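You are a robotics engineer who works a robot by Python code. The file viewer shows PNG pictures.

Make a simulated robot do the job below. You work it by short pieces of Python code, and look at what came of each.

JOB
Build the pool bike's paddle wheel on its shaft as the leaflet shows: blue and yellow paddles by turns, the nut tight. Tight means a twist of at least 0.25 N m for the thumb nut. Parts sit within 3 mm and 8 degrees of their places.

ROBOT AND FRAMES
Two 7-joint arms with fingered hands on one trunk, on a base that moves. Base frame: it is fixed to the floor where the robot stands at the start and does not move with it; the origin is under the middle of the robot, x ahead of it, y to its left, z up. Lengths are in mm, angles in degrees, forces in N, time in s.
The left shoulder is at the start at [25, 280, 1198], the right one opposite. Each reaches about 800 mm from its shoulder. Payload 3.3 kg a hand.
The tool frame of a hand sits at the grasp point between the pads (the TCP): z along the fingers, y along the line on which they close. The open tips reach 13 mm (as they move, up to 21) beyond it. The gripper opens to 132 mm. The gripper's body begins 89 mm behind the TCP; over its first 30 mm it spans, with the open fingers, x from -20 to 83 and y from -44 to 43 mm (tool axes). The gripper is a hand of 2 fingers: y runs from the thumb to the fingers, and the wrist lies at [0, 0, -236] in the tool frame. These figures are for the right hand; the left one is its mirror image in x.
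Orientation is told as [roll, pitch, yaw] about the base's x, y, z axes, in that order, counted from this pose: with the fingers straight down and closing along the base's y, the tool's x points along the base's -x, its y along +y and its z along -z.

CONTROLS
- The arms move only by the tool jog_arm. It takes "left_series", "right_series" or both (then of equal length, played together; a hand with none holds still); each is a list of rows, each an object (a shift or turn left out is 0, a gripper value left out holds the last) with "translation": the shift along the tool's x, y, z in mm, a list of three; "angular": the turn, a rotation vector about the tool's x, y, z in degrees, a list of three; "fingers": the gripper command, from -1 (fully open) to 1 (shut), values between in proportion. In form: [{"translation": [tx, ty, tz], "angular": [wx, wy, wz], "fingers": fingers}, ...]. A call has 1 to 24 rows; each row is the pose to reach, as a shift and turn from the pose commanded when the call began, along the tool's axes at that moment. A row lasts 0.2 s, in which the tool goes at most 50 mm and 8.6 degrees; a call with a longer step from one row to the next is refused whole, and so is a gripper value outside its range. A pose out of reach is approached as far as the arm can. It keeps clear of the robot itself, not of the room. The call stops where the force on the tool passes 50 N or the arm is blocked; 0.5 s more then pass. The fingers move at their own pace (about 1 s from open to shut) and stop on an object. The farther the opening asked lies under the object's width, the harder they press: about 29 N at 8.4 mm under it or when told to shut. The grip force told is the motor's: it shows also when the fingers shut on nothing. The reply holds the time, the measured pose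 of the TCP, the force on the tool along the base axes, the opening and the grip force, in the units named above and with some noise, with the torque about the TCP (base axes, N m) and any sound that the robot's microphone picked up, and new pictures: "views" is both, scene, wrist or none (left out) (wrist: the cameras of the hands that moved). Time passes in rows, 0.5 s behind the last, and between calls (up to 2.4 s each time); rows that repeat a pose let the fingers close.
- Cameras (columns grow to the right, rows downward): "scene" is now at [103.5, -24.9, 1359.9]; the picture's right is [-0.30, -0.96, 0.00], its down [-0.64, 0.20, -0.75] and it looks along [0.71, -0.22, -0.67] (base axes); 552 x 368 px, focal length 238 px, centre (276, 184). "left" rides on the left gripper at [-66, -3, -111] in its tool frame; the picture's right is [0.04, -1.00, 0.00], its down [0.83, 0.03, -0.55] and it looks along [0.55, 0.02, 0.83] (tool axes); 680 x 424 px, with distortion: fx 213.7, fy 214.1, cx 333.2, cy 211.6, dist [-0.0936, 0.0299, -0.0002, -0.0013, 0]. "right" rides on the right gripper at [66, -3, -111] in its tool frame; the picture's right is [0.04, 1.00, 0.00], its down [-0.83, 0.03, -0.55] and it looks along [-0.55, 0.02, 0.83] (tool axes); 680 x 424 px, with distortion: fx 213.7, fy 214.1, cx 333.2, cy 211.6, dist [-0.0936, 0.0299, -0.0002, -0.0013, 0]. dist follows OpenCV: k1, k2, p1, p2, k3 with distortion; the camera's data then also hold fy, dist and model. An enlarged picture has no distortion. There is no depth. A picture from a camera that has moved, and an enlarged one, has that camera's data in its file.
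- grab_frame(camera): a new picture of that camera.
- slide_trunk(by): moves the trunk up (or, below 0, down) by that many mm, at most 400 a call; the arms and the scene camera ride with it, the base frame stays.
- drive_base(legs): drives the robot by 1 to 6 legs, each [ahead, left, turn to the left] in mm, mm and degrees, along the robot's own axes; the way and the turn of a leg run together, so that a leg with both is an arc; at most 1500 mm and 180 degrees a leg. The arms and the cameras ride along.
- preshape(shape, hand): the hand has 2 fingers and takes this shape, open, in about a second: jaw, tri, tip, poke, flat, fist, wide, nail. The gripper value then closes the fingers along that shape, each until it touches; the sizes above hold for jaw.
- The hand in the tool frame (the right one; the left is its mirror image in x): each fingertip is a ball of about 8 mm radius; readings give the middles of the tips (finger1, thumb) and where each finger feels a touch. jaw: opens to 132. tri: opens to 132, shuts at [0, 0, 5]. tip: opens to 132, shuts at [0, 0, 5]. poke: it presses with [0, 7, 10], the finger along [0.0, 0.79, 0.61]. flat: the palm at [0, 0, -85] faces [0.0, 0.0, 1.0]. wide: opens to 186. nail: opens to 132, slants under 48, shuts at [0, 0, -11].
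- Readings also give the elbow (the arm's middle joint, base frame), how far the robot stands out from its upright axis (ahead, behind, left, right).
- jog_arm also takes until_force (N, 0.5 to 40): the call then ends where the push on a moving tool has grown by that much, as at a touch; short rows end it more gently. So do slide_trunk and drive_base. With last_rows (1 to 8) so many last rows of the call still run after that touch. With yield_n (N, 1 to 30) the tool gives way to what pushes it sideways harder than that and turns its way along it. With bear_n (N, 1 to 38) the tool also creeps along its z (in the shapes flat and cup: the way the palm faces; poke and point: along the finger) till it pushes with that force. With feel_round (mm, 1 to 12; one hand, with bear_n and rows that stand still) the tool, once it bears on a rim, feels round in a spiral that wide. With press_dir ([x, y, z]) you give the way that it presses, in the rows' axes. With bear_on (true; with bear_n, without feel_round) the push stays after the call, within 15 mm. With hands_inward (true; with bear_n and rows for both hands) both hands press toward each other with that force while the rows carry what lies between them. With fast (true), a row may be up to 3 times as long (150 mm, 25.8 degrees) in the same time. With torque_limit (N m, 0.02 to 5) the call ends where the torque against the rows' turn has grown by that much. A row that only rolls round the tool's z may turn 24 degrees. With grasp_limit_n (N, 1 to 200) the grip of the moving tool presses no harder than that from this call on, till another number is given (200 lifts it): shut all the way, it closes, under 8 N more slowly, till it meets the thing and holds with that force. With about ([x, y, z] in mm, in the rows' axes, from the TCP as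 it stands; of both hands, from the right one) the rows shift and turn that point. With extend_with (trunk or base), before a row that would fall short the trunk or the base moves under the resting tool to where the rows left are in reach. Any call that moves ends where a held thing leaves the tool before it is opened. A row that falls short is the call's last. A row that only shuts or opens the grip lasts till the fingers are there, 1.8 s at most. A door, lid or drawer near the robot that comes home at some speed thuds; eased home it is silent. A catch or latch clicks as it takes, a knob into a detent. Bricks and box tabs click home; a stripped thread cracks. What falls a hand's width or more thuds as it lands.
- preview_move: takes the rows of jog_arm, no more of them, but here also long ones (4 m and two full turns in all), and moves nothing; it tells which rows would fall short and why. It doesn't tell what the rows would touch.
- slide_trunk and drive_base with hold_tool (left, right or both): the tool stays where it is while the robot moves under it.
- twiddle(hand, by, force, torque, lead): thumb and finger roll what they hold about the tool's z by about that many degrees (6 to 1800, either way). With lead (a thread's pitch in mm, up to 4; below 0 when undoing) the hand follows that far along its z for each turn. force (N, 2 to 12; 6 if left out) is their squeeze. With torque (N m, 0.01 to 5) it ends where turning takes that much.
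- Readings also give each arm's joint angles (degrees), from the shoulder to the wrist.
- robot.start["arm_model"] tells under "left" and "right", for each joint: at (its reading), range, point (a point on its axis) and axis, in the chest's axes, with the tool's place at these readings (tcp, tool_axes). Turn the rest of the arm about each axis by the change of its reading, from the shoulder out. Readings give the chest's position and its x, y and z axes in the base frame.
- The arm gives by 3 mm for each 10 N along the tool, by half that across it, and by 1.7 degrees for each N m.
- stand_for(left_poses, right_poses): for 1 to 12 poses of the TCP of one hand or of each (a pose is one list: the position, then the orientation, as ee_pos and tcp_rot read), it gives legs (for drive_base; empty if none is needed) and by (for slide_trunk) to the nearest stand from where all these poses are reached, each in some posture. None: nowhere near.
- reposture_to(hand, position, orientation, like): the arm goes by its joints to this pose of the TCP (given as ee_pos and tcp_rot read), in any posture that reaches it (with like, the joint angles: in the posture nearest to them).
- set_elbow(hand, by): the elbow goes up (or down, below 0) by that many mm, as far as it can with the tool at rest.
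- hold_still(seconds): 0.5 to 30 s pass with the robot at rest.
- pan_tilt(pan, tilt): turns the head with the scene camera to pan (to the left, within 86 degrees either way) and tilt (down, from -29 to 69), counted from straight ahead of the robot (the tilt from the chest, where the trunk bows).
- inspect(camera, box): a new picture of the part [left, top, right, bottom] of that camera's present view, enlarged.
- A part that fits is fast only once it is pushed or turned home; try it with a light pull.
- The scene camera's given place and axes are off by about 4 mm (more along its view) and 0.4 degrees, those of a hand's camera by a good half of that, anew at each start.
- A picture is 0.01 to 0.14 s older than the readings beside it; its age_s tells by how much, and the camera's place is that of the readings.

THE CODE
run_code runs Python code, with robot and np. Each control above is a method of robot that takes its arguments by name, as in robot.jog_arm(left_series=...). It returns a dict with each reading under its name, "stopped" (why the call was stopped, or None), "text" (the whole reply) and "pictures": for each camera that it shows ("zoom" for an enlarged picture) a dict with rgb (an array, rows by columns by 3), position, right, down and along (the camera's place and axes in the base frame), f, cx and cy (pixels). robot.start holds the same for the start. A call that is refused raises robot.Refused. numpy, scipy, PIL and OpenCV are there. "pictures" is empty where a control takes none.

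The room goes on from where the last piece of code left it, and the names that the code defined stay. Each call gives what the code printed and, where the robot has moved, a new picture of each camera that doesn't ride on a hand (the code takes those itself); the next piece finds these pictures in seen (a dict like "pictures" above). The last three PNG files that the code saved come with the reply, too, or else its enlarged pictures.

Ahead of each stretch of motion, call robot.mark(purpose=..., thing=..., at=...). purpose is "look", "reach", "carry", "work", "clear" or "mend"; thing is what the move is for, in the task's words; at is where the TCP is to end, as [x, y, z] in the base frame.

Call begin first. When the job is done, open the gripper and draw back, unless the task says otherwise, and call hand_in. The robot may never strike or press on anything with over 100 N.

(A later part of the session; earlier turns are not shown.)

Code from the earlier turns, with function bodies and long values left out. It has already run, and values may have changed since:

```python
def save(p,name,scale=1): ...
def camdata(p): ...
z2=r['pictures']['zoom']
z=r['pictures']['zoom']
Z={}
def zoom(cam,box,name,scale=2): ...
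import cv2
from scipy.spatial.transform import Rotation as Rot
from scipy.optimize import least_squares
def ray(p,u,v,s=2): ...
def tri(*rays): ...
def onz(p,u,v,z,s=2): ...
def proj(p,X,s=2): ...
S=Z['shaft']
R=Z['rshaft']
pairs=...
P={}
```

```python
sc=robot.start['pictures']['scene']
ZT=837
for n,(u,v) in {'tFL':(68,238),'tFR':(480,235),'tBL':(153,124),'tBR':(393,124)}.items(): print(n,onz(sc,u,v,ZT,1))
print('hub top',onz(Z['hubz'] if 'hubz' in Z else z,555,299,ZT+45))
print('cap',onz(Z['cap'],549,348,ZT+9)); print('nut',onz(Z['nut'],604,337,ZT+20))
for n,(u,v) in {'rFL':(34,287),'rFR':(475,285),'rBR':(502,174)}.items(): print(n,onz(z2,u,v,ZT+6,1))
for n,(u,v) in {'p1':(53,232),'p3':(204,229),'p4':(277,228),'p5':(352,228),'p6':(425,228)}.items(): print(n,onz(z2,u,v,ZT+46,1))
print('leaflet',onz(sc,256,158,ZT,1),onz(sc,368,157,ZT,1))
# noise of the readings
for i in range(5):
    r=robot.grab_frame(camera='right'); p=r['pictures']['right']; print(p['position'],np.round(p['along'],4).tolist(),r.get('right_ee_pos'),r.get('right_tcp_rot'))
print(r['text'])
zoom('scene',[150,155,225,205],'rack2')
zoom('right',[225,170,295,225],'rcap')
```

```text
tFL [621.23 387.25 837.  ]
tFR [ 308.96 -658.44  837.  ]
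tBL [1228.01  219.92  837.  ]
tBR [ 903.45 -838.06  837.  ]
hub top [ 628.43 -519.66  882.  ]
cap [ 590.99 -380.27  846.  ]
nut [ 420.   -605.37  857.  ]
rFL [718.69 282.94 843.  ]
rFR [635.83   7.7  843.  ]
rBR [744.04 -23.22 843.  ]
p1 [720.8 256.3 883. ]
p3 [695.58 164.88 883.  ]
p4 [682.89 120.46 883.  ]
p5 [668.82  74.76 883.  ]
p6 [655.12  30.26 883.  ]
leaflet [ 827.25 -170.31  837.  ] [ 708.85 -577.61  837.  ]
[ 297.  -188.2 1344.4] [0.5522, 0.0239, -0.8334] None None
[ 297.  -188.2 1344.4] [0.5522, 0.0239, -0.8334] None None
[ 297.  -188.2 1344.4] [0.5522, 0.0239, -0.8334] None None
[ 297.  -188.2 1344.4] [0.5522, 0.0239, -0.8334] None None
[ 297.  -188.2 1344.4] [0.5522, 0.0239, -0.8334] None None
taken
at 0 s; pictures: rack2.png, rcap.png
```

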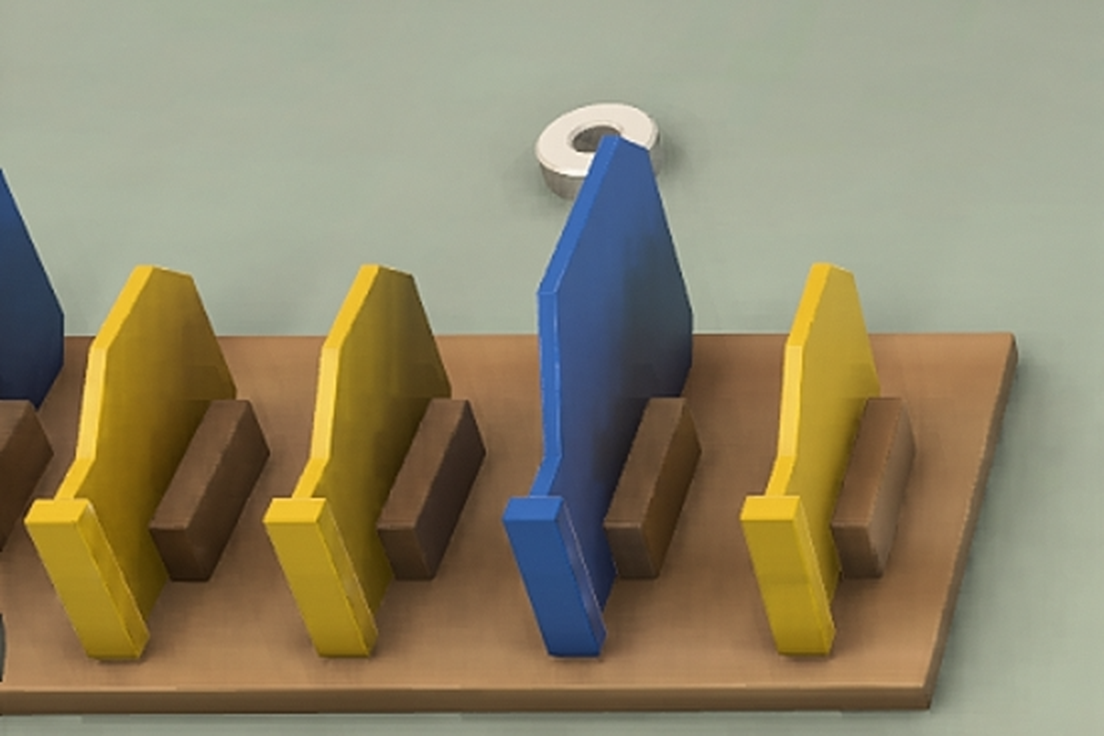

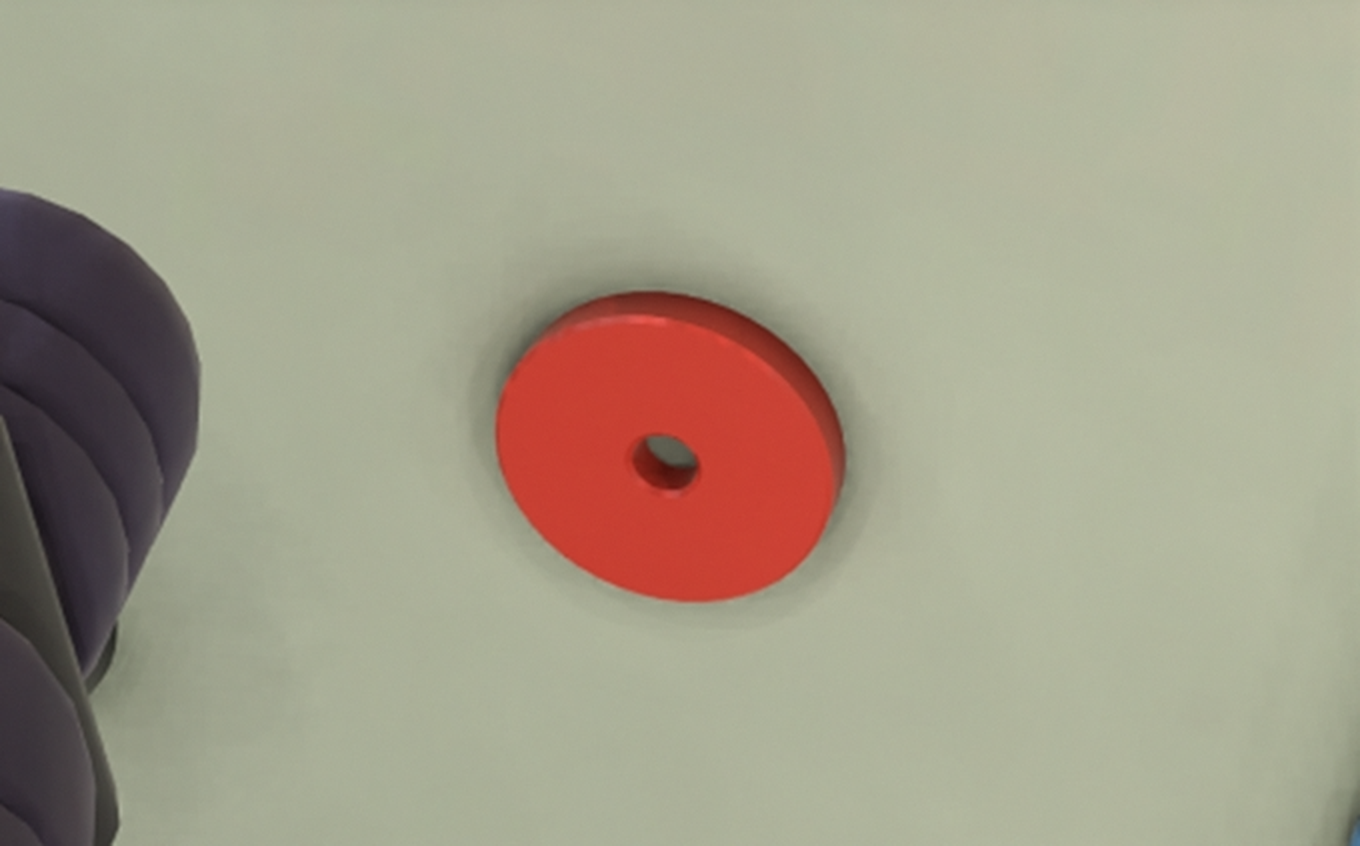

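```python
AM=robot.start['arm_model']
R0=np.diag([-1.,1.,-1.])
def Rof(rpy): return Rot.from_euler('xyz',rpy,degrees=True).as_matrix()@R0
def rpyof(R): return Rot.from_matrix(R@R0.T).as_euler('xyz',degrees=True)
def fk(hand,q):
    m=AM[hand]; R=np.eye(3); t=np.zeros(3); pts=[]
    for i in range(7):
        a=np.array(m['axis'][i]); a=a/np.linalg.norm(a); p=np.array(m['point'][i])
        pts.append(R@p+t)
        Ri=Rot.from_rotvec(a*np.radians(q[i]-m['at'][i])).as_matrix()
        t=R@(p-Ri@p)+t; R=R@Ri
    return R@np.array(m['tcp'])+t, R@np.array(m['tool_axes']).T, pts
CH=np.array(robot.start['chest axes']).T; CP=np.array(robot.start['chest position'])
def ik(hand,pos,R,q0,dz=0,w=0.02):
    rng=np.array(AM[hand]['range']); pc=CH.T@(np.array(pos)-CP-[0,0,dz]); Rc=CH.T@R
    mid=rng.mean(1); half=(rng[:,1]-rng[:,0])/2
    def f(q):
        p,Rq,_=fk(hand,q)
        return np.r_[p-pc,200*Rot.from_matrix(Rq@Rc.T).as_rotvec(),0.6*((q-mid)/half)**3]
    s=least_squares(f,np.clip(q0,rng[:,0]+.1,rng[:,1]-.1),bounds=(rng[:,0],rng[:,1]))
    return s.x,np.linalg.norm(s.fun[:6])
print(fk('left',AM['left']['at'])[:2])
for fwd in [180,240]:
  for dz in [0,120]:
    print('fwd',fwd,'dz',dz)
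    for hand,name,a,l,zz,yaw in [('left','p1',655,452,890,180),('left','p6',655,216,890,180),('left','wash',785,302,845,180),('left','sh90',689,-50,980,90),('left','sh210',736,31,980,210),('left','sh270',689,58,980,270),('left','sh-30',642,31,980,-30),('left','sh30',642,-23,980,30),('right','hub',750,-318,865,0),('right','shaft',689,4,1000,0),('right','nut',575,-460,850,0)]:
        q0=np.array(AM[hand]['at']); 
        if hand=='left': q0[6]=min(170,-111+yaw)
        q,e=ik(hand,[a-fwd,l,zz],Rof([0,0,yaw]),q0,dz)
        print('  ',name,np.round(q),round(e,1),'elbow',np.round(CH@fk(hand,q)[2][3]+CP+[0,0,dz]))
```

```text
(array([366.4, 157.4, -45.4]), array([[-1.  ,  0.  ,  0.03],
       [ 0.  ,  1.  ,  0.  ],
       [-0.03,  0.  , -1.  ]]))
fwd 180 dz 0
   p1 [ 105.   36. -128.   55.  -70.   26.   20.] 0.0 elbow [ 270.  434. 1237.]
   p6 [ 106.   13. -124.   71.  -65.   23.   59.] 0.0 elbow [ 308.  325. 1256.]
   wash [  90.    3. -147.   21.  -49.   47.   41.] 35.1 elbow [ 316.  281. 1167.]
   sh90 [ 118.  -23. -145.   48.  -29.   55.    8.] 44.3 elbow [ 270.  152. 1292.]
   sh210 [ 110.  -23. -147.   31.  -50.   58.  102.] 35.6 elbow [ 281.  153. 1256.]
   sh270 [ 112.  -22. -147.   36.  -56.   62.  159.] 6.4 elbow [ 279.  155. 1270.]
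   sh-30 [ 120.  -20. -138.   54.  -52.   54. -128.] 0.0 elbow [ 269.  161. 1306.]
   sh30 [ 121.  -23. -137.   55.  -44.   53.  -59.] 17.7 elbow [ 262.  149. 1306.]
   hub [  94.    5. -147.   24.  -56.   49.   36.] 15.1 elbow [ 317. -289. 1184.]
   shaft [ 119.  -23. -147.   45.  -37.   61.   90.] 25.1 elbow [ 268. -152. 1298.]
   nut [ 103.   56. -120.   84.  -70.    8.   29.] 0.0 elbow [ 209. -506. 1220.]
fwd 180 dz 120
   p1 [  83.   30. -119.   35.  -63.   22.   12.] 0.0 elbow [ 284.  404. 1264.]
   p6 [  85.   11. -115.   54.  -65.   10.   47.] 0.0 elbow [ 313.  309. 1274.]
   wash [  75.    3. -147.   15.  -34.   38.   48.] 52.7 elbow [ 298.  281. 1213.]
   sh90 [ 100.  -23. -139.   42.  -41.   37.   -6.] 48.3 elbow [ 286.  149. 1333.]
   sh210 [  93.  -23. -147.   25.  -47.   47.  101.] 37.5 elbow [ 287.  152. 1303.]
   sh270 [  95.  -23. -147.   29.  -54.   50.  158.] 7.0 elbow [ 288.  152. 1310.]
   sh-30 [ 101.  -21. -137.   46.  -55.   40. -133.] 0.0 elbow [ 288.  156. 1340.]
   sh30 [ 100.  -23. -131.   46.  -55.   34.  -71.] 20.3 elbow [ 284.  147. 1338.]
   hub [  78.    5. -147.   17.  -40.   42.   44.] 28.2 elbow [ 302. -288. 1226.]
   shaft [ 103.  -23. -147.   42.  -38.   47.   87.] 26.8 elbow [ 286. -152. 1347.]
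   nut [  74.   50. -103.   67.  -62.   -0.   18.] 0.0 elbow [ 220. -487. 1251.]
fwd 240 dz 0
   p1 [ 111.   51. -126.   82.  -71.   15.   30.] 0.0 elbow [ 221.  491. 1249.]
   p6 [ 110.   21. -122.   95.  -64.   15.   72.] 0.0 elbow [ 295.  364. 1271.]
   wash [  92.    3. -147.   25.  -57.   49.   38.] 1.6 elbow [ 316.  281. 1175.]
   sh90 [ 120.  -23. -130.   56.  -50.   47.   -0.] 25.8 elbow [ 261.  147. 1305.]
   sh210 [ 116.  -23. -147.   44.  -46.   61.  112.] 7.1 elbow [ 272.  152. 1286.]
   sh270 [ 116.  -12. -121.   59.  -71.   39.  160.] 0.0 elbow [ 285.  198. 1302.]
   sh-30 [ 123.  -11. -121.   76.  -60.   39. -121.] 0.0 elbow [ 272.  201. 1332.]
   sh30 [ 121.  -23. -123.   60.  -63.   45.  -63.] 0.1 elbow [ 257.  145. 1311.]
   hub [  99.   18. -126.   51.  -67.   27.   35.] 0.0 elbow [ 308. -349. 1220.]
   shaft [ 125.  -23. -139.   57.  -43.   57.   92.] 5.8 elbow [ 254. -149. 1324.]
   nut [ 105.   67. -119.  102.  -73.    2.   34.] 0.0 elbow [ 160. -539. 1215.]
fwd 240 dz 120
   p1 [  84.   49. -110.   69.  -64.    4.   22.] 0.0 elbow [ 234.  481. 1280.]
   p6 [  88.   20. -115.   81.  -63.    0.   62.] 0.0 elbow [ 305.  357. 1286.]
   wash [  76.    3. -147.   18.  -41.   42.   45.] 17.4 elbow [ 299.  279. 1215.]
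   sh90 [  98.  -23. -121.   46.  -61.   25.  -14.] 28.0 elbow [ 283.  144. 1331.]
   sh210 [  99.  -23. -147.   39.  -45.   47.  110.] 9.3 elbow [ 287.  152. 1330.]
   sh270 [  96.  -11. -115.   52.  -72.   20.  155.] 0.0 elbow [ 305.  199. 1330.]
   sh-30 [ 103.  -12. -120.   71.  -62.   21. -125.] 0.0 elbow [ 302.  198. 1359.]
   sh30 [  95.  -23. -112.   48.  -74.   18.  -77.] 1.3 elbow [ 282.  142. 1325.]
   hub [  81.    9. -135.   28.  -53.   33.   35.] 0.0 elbow [ 307. -304. 1243.]
   shaft [ 104.  -23. -131.   49.  -57.   38.   79.] 6.6 elbow [ 282. -147. 1354.]
   nut [ 70.  62. -99.  86. -61.  -8.  23.] 0.0 elbow [ 174. -524. 1255.]
at 0 s; pictures: none, as the robot has not moved
```

```python
zoom('left',[280,100,490,330],'lcol',1.5)
zoom('right',[300,0,480,90],'rcol',1.5)
for dz in [-80,0,100]:
  for a in [340,370,400,430,460]:
    out=[]
    for zz in [900,990]:
        q0=np.array([120,-20,-125,60,-60,45,0.]); lim=None
        for l in range(60,-140,-10):
            q,e=ik('left',[a,l,zz],Rof([0,0,90]),q0,dz); 
            if e>1: break
            q0=q; lim=l
        out.append((lim,np.round(q0).tolist()))
    print(dz,a,out)
```

```text
-80 340 [(-50, [125.0, -23.0, -114.0, 75.0, -60.0, 39.0, 11.0]), (-50, [142.0, -23.0, -120.0, 72.0, -50.0, 58.0, 14.0])]
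-80 370 [(-40, [122.0, -23.0, -116.0, 66.0, -64.0, 41.0, 2.0]), (-30, [138.0, -22.0, -123.0, 67.0, -55.0, 59.0, 6.0])]
-80 400 [(-20, [122.0, -22.0, -123.0, 63.0, -60.0, 45.0, -1.0]), (-10, [137.0, -22.0, -129.0, 63.0, -53.0, 62.0, 1.0])]
-80 430 [(0, [121.0, -22.0, -129.0, 57.0, -59.0, 49.0, -6.0]), (0, [138.0, -23.0, -144.0, 62.0, -29.0, 68.0, 14.0])]
-80 460 [(20, [119.0, -23.0, -138.0, 51.0, -54.0, 55.0, -9.0]), (30, [132.0, -23.0, -146.0, 52.0, -42.0, 71.0, -3.0])]
0 340 [(-50, [105.0, -23.0, -108.0, 69.0, -72.0, 20.0, 3.0]), (-50, [127.0, -23.0, -115.0, 74.0, -60.0, 41.0, 11.0])]
0 370 [(-40, [104.0, -23.0, -110.0, 61.0, -73.0, 22.0, -5.0]), (-40, [123.0, -23.0, -115.0, 66.0, -66.0, 41.0, 1.0])]
0 400 [(-20, [108.0, -22.0, -121.0, 60.0, -63.0, 32.0, -5.0]), (-20, [124.0, -22.0, -124.0, 63.0, -59.0, 47.0, -1.0])]
0 430 [(0, [107.0, -22.0, -127.0, 53.0, -62.0, 36.0, -10.0]), (0, [122.0, -22.0, -130.0, 57.0, -58.0, 51.0, -6.0])]
0 460 [(20, [106.0, -23.0, -135.0, 46.0, -58.0, 44.0, -14.0]), (20, [120.0, -23.0, -139.0, 51.0, -53.0, 57.0, -9.0])]
100 340 [(-40, [88.0, -23.0, -112.0, 61.0, -70.0, 7.0, -5.0]), (-50, [102.0, -23.0, -107.0, 67.0, -74.0, 17.0, 1.0])]
100 370 [(-30, [86.0, -23.0, -110.0, 50.0, -73.0, 7.0, -15.0]), (-40, [101.0, -23.0, -108.0, 58.0, -76.0, 19.0, -8.0])]
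100 400 [(-10, [89.0, -23.0, -120.0, 48.0, -66.0, 17.0, -15.0]), (-20, [106.0, -22.0, -121.0, 59.0, -64.0, 30.0, -5.0])]
100 430 [(10, [90.0, -23.0, -129.0, 42.0, -61.0, 26.0, -17.0]), (0, [105.0, -22.0, -126.0, 52.0, -62.0, 35.0, -11.0])]
100 460 [(40, [90.0, -22.0, -137.0, 37.0, -57.0, 34.0, -20.0]), (20, [104.0, -23.0, -135.0, 45.0, -58.0, 43.0, -14.0])]
at 0 s; pictures: lcol.png, rcol.png
```

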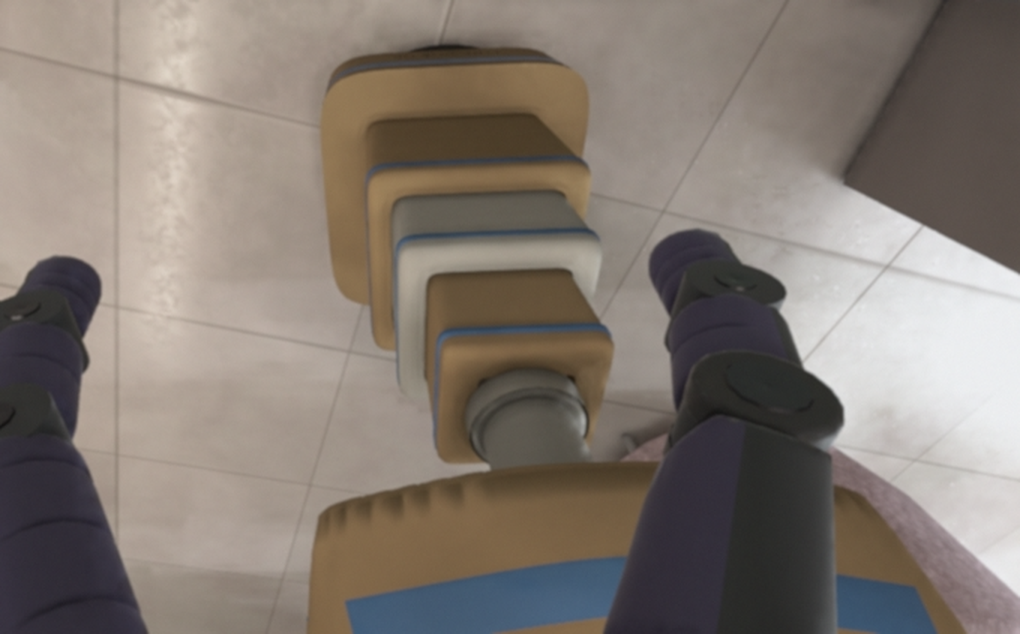

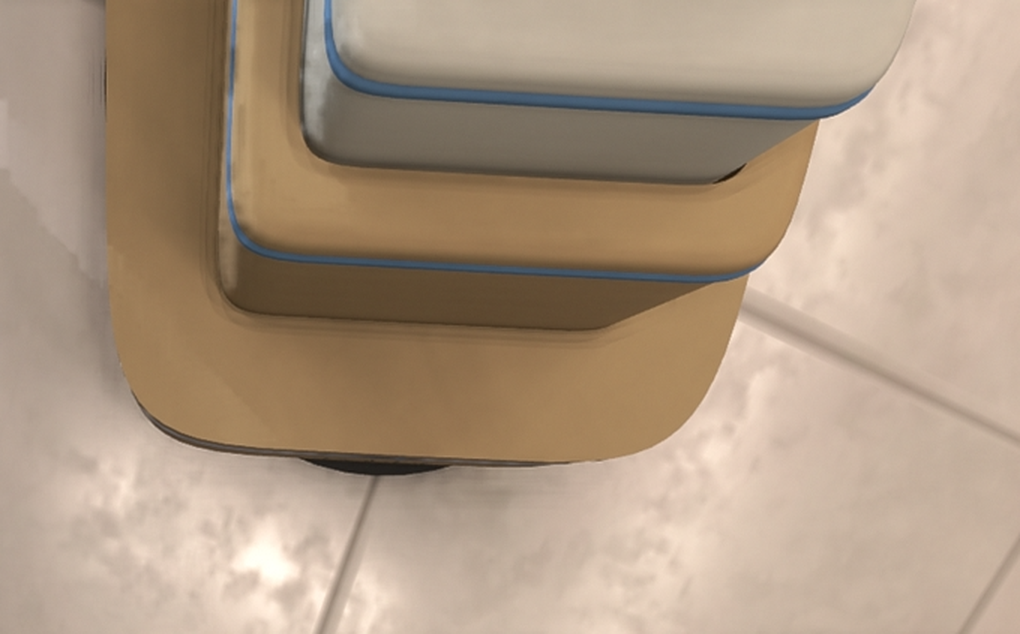

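```python
L=Z['lcol'];Rr=Z['rcol']
# front edges (lines along y): intersect in the x-z plane
def xz(o1,d1,o2,d2):
    A=np.array([[d1[0],-d2[0]],[d1[2],-d2[2]]]); t=np.linalg.solve(A,[o2[0]-o1[0],o2[2]-o1[2]]); return o1+t[0]*d1
print('stage1',xz(*ray(L,480,160,1.5),*ray(Rr,490,270,1.5)))
print('stage2',xz(*ray(L,500,233,1.5),*ray(Rr,590,103,1.5)))
print('base',xz(*ray(L,450,60,1.5),*ray(Rr,400,457,1.5)))
for px in [(525,330),(440,340),(610,335),(520,370)]:
    o,d=ray(L,*px,1.5)
    print(px,[np.round(o+d*(zz-o[2])/d[2]) for zz in (750,837,900)])
o,d=ray(L,520,270,1.5); print('stage3 foot',[np.round(o+d*(zz-o[2])/d[2]) for zz in (600,650,700)])
o,d=ray(L,520,468,1.5); print('chest',[np.round(o+d*(zz-o[2])/d[2]) for zz in (950,1000,1050,1100)])
```

```text
stage1 [177.41   0.76 483.01]
stage2 [140.96   1.93 642.15]
base [258.98   7.7  185.76]
(525, 330) [array([ 73., -10., 750.]), array([138.,  19., 837.]), array([184.,  40., 900.])]
(440, 340) [array([ 63.,  84., 750.]), array([130.,  97., 837.]), array([177., 106., 900.])]
(610, 335) [array([  62., -106.,  750.]), array([129., -61., 837.]), array([177., -28., 900.])]
(520, 370) [array([ 15., -11., 750.]), array([ 90.,  18., 837.]), array([144.,  39., 900.])]
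stage3 foot [array([ 63., -41., 600.]), array([ 93., -26., 650.]), array([122., -11., 700.])]
chest [array([ 83.,  44., 950.]), array([ 143.,   62., 1000.]), array([ 203.,   81., 1050.]), array([ 263.,  100., 1100.])]
at 0 s; pictures: none, as the robot has not moved
```

```python
robot.mark(purpose='reach',thing='hub',at=[628,-520,868])
r=robot.drive_base(legs=[[303,0,-16.4]]); print(r['text']); last=r
r=robot.grab_frame(camera='right'); save(r['pictures']['right'],'r1.png',1.5); pr1=r['pictures']['right']
```

```text
clock: 2.9
left_ee_pos: [706.4, -1.0, 1141.3]
left_tcp_rot: [-0.1, 0.0, -16.6]
left_wrist_force: [-0.2, -1.0, 0.2]
left_torque: [0.03, 0.0, 0.01]
left_grip_width: 132.0
left_grasp_force: 0.0
left_shape: jaw
left_fingertips: [[0.3, 74.8, 5.4], [-0.1, -75.0, 4.8]]
left_joint angles: [142.1, 10.6, -112.7, 86.7, -83.8, 49.8, -111.5]
left_elbow: [597.7, 185.6, 1416.1]
right_ee_pos: [594.5, -325.8, 1234.6]
right_tcp_rot: [0.0, -0.1, -16.7]
right_wrist_force: [0.1, 0.1, -0.2]
right_torque: [-0.03, -0.01, -0.01]
right_grip_width: 131.7
right_grasp_force: 0.2
right_shape: jaw
right_fingertips: [[-0.5, 73.7, 5.2], [-0.1, -73.8, 5.0]]
right_joint angles: [160.7, -2.8, -142.6, 72.7, -83.7, 79.6, 42.6]
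right_elbow: [371.4, -327.0, 1461.7]
trunk travel left (down, up): [-479.0, 282.0]
robot x, y, heading: [300.5, -40.9, -16.6]
stands out: [468.0, 280.0, 376.0, 340.0]
chest position: [308.7, -46.1, 1197.8]
chest axes: [[0.9578, -0.2862, -0.0275], [0.2863, 0.9581, -0.0001], [0.0264, -0.0077, 0.9996]]
head pan, tilt: [-17.2, 41.5]
at 3 s; pictures: scene, r1.png
```

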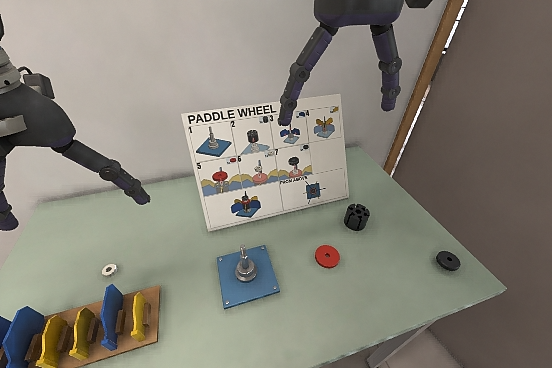

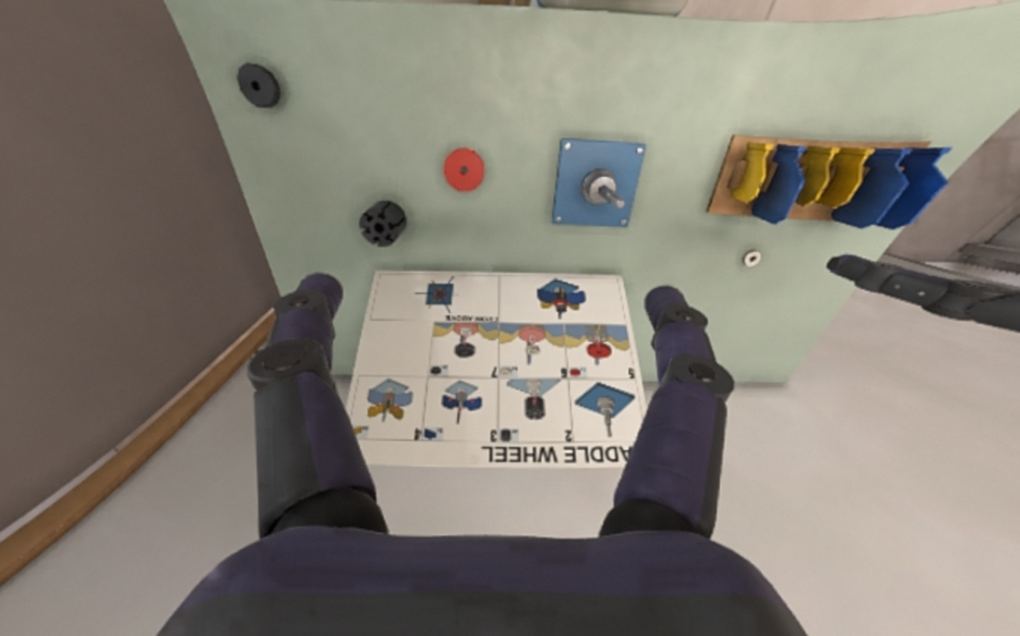

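```python
zoom('scene',[195,238,303,310],'shaft1')
zoom('right',[348,88,452,154],'rshaft1')
r=robot.grab_frame(camera='left'); save(r['pictures']['left'],'l1.png',1.5); pl1=r['pictures']['left']
```

```text
at 3 s; pictures: shaft1.png, rshaft1.png, l1.png
```

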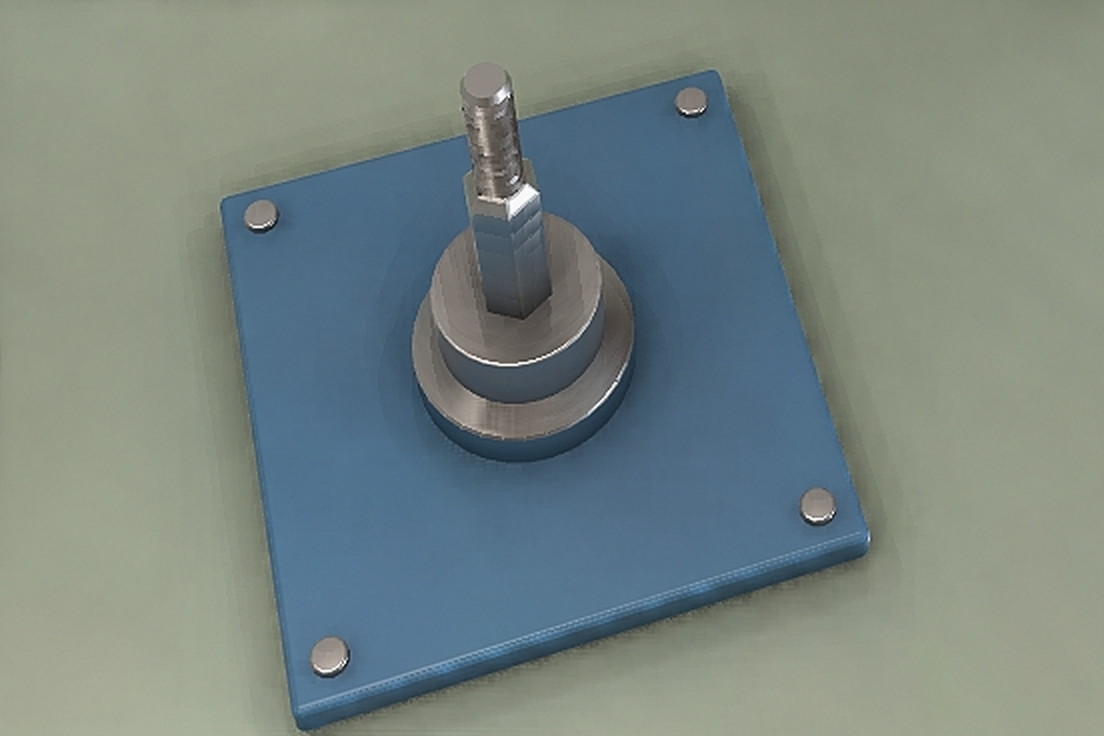

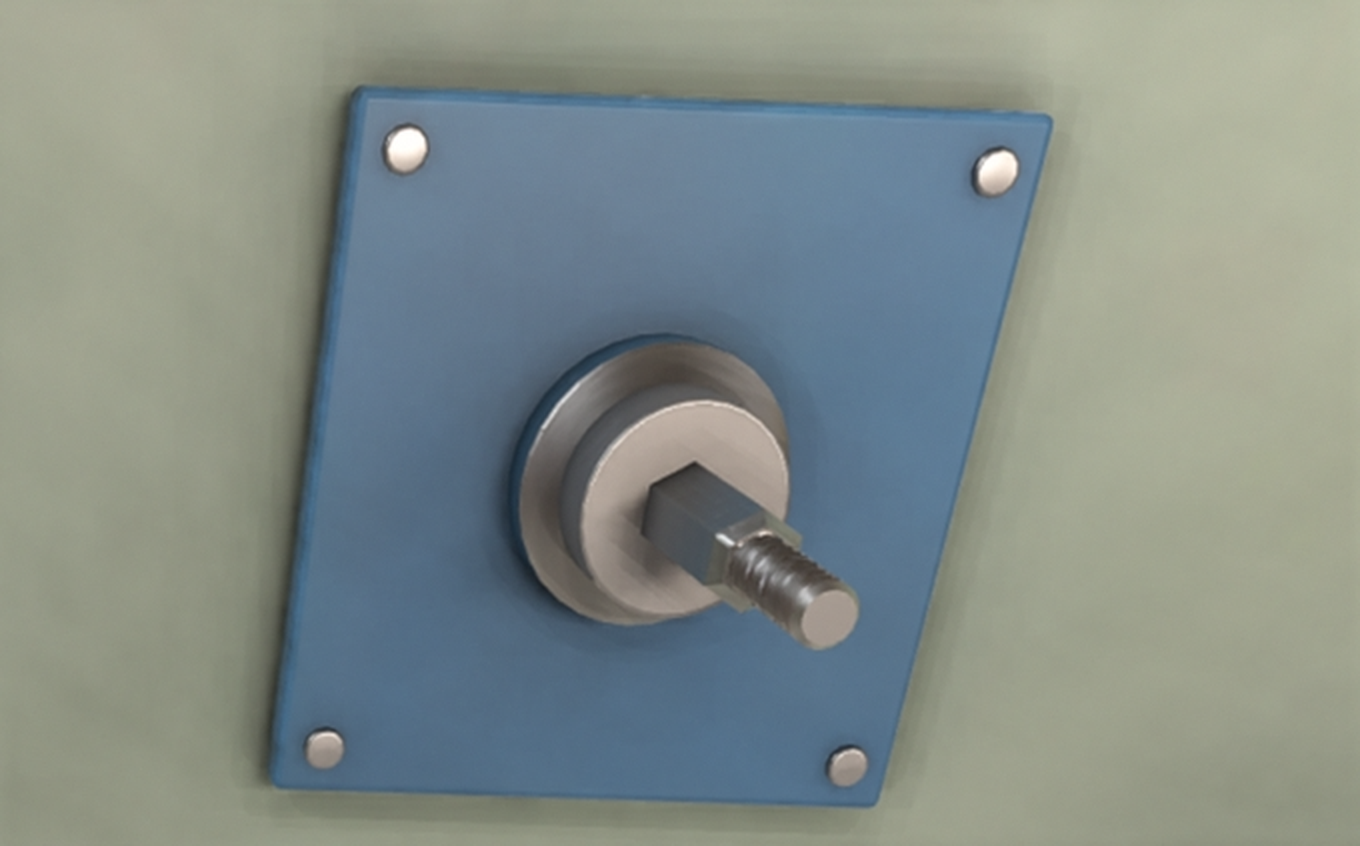

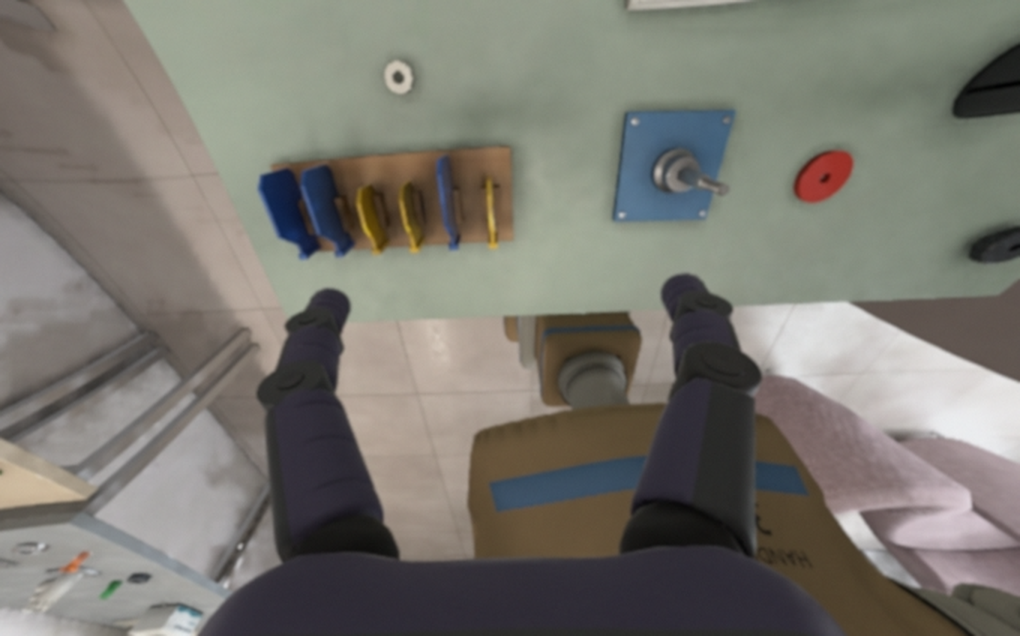

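```python
zoom('scene',[330,198,384,234],'hub1')
zoom('right',[225,130,285,168],'rhub1')
zoom('scene',[190,110,290,177],'leaf1')
```

```text
at 3 s; pictures: hub1.png, rhub1.png, leaf1.png
```

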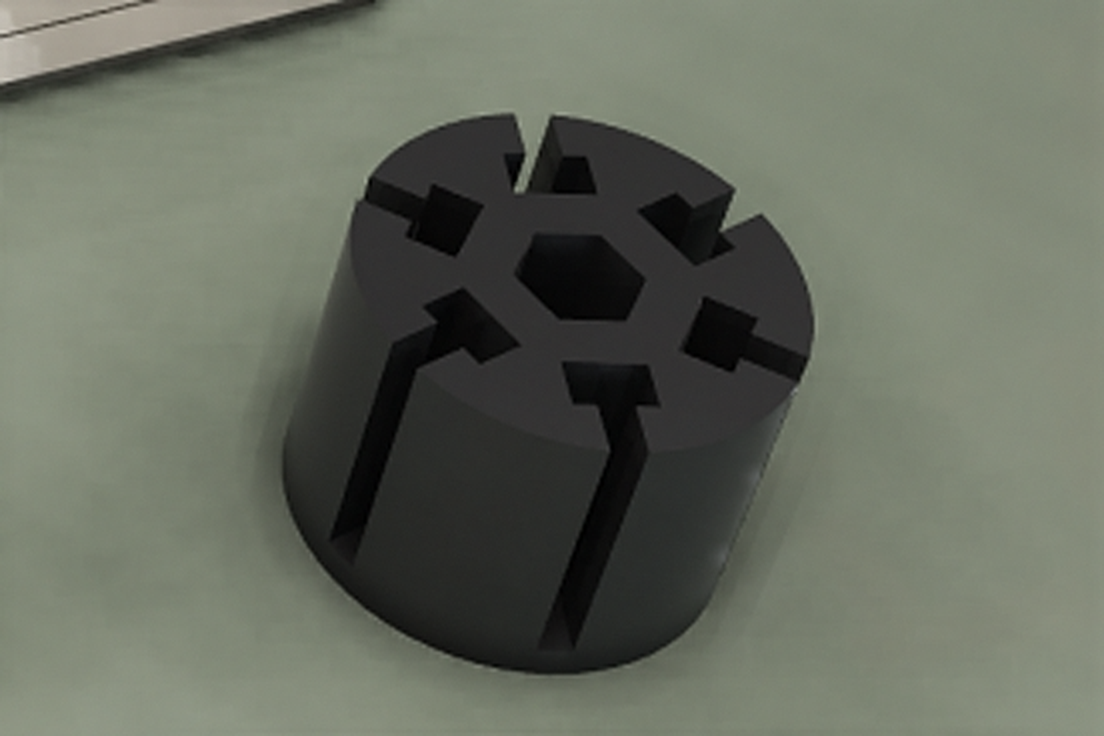

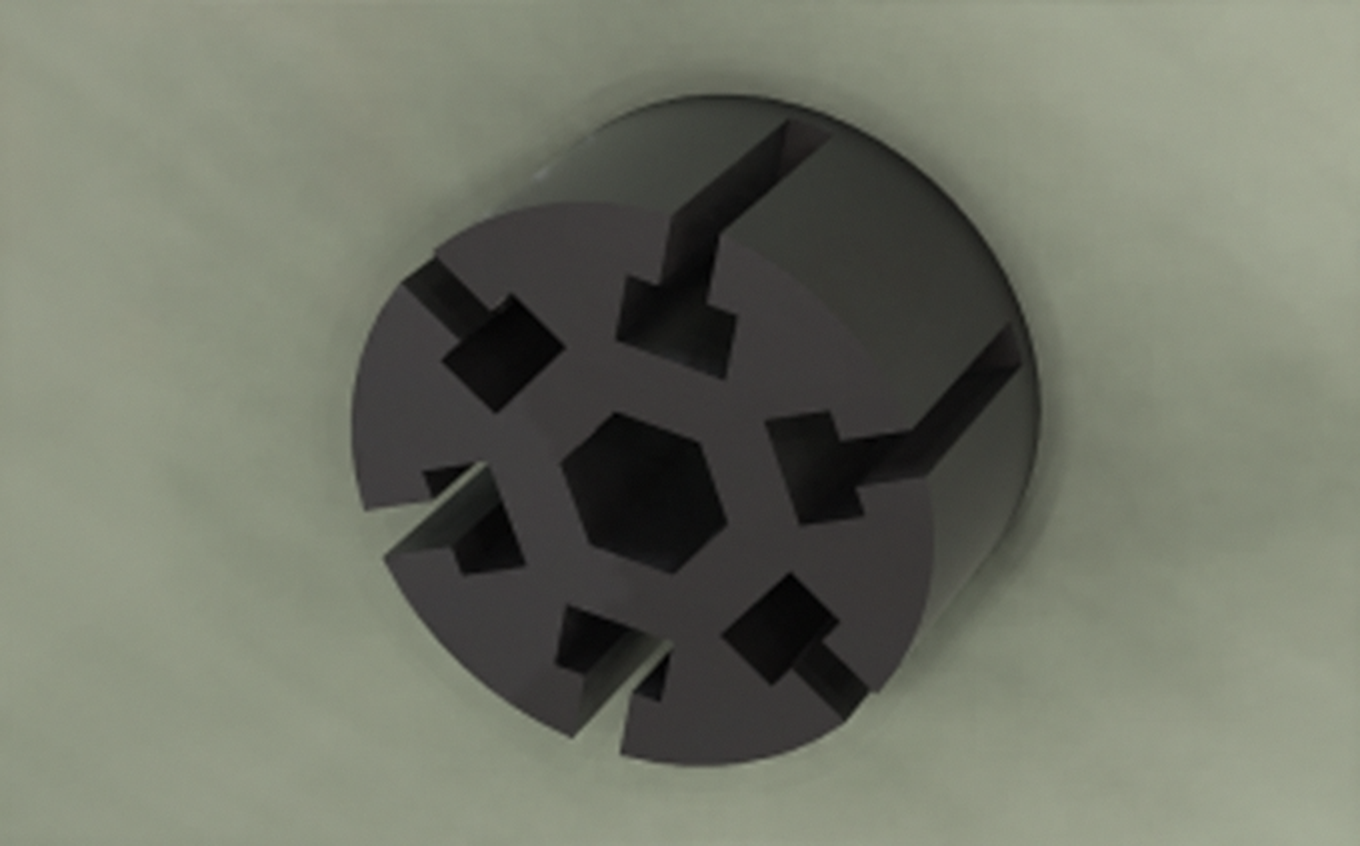

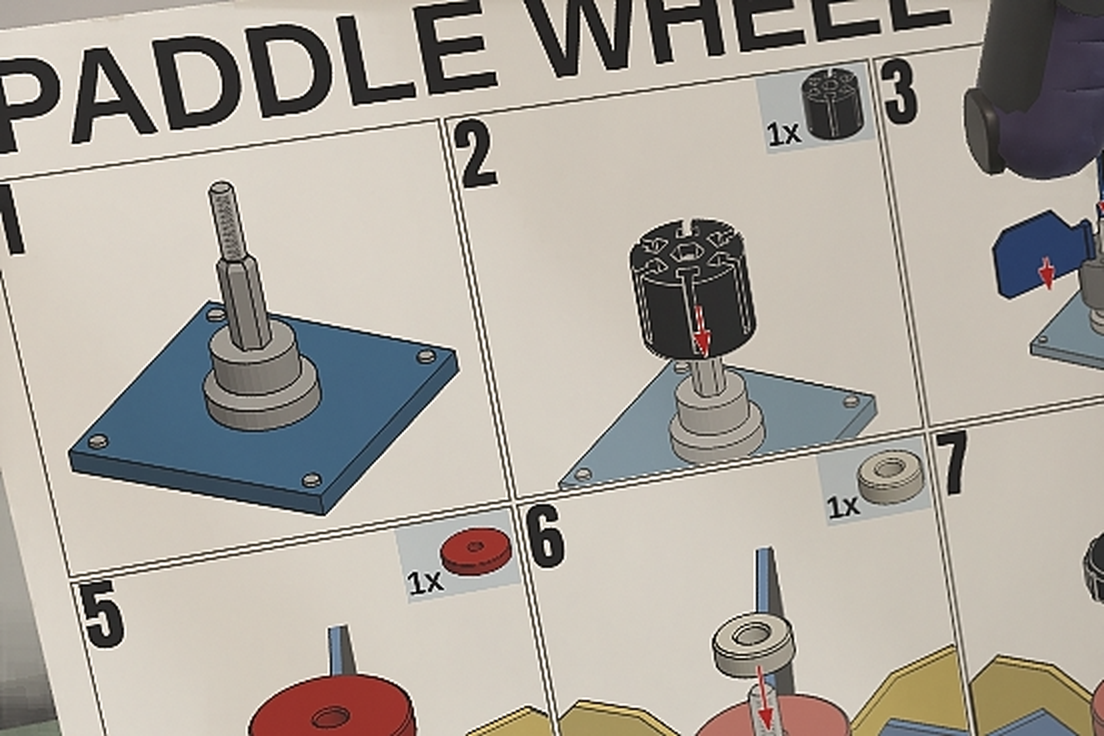

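```python
zoom('left',[385,68,515,152],'lshaft1')
zoom('left',[165,30,365,180],'lrack1')
zoom('scene',[0,255,170,368],'rack1')
```

```text
at 3 s; pictures: lshaft1.png, lrack1.png, rack1.png
```

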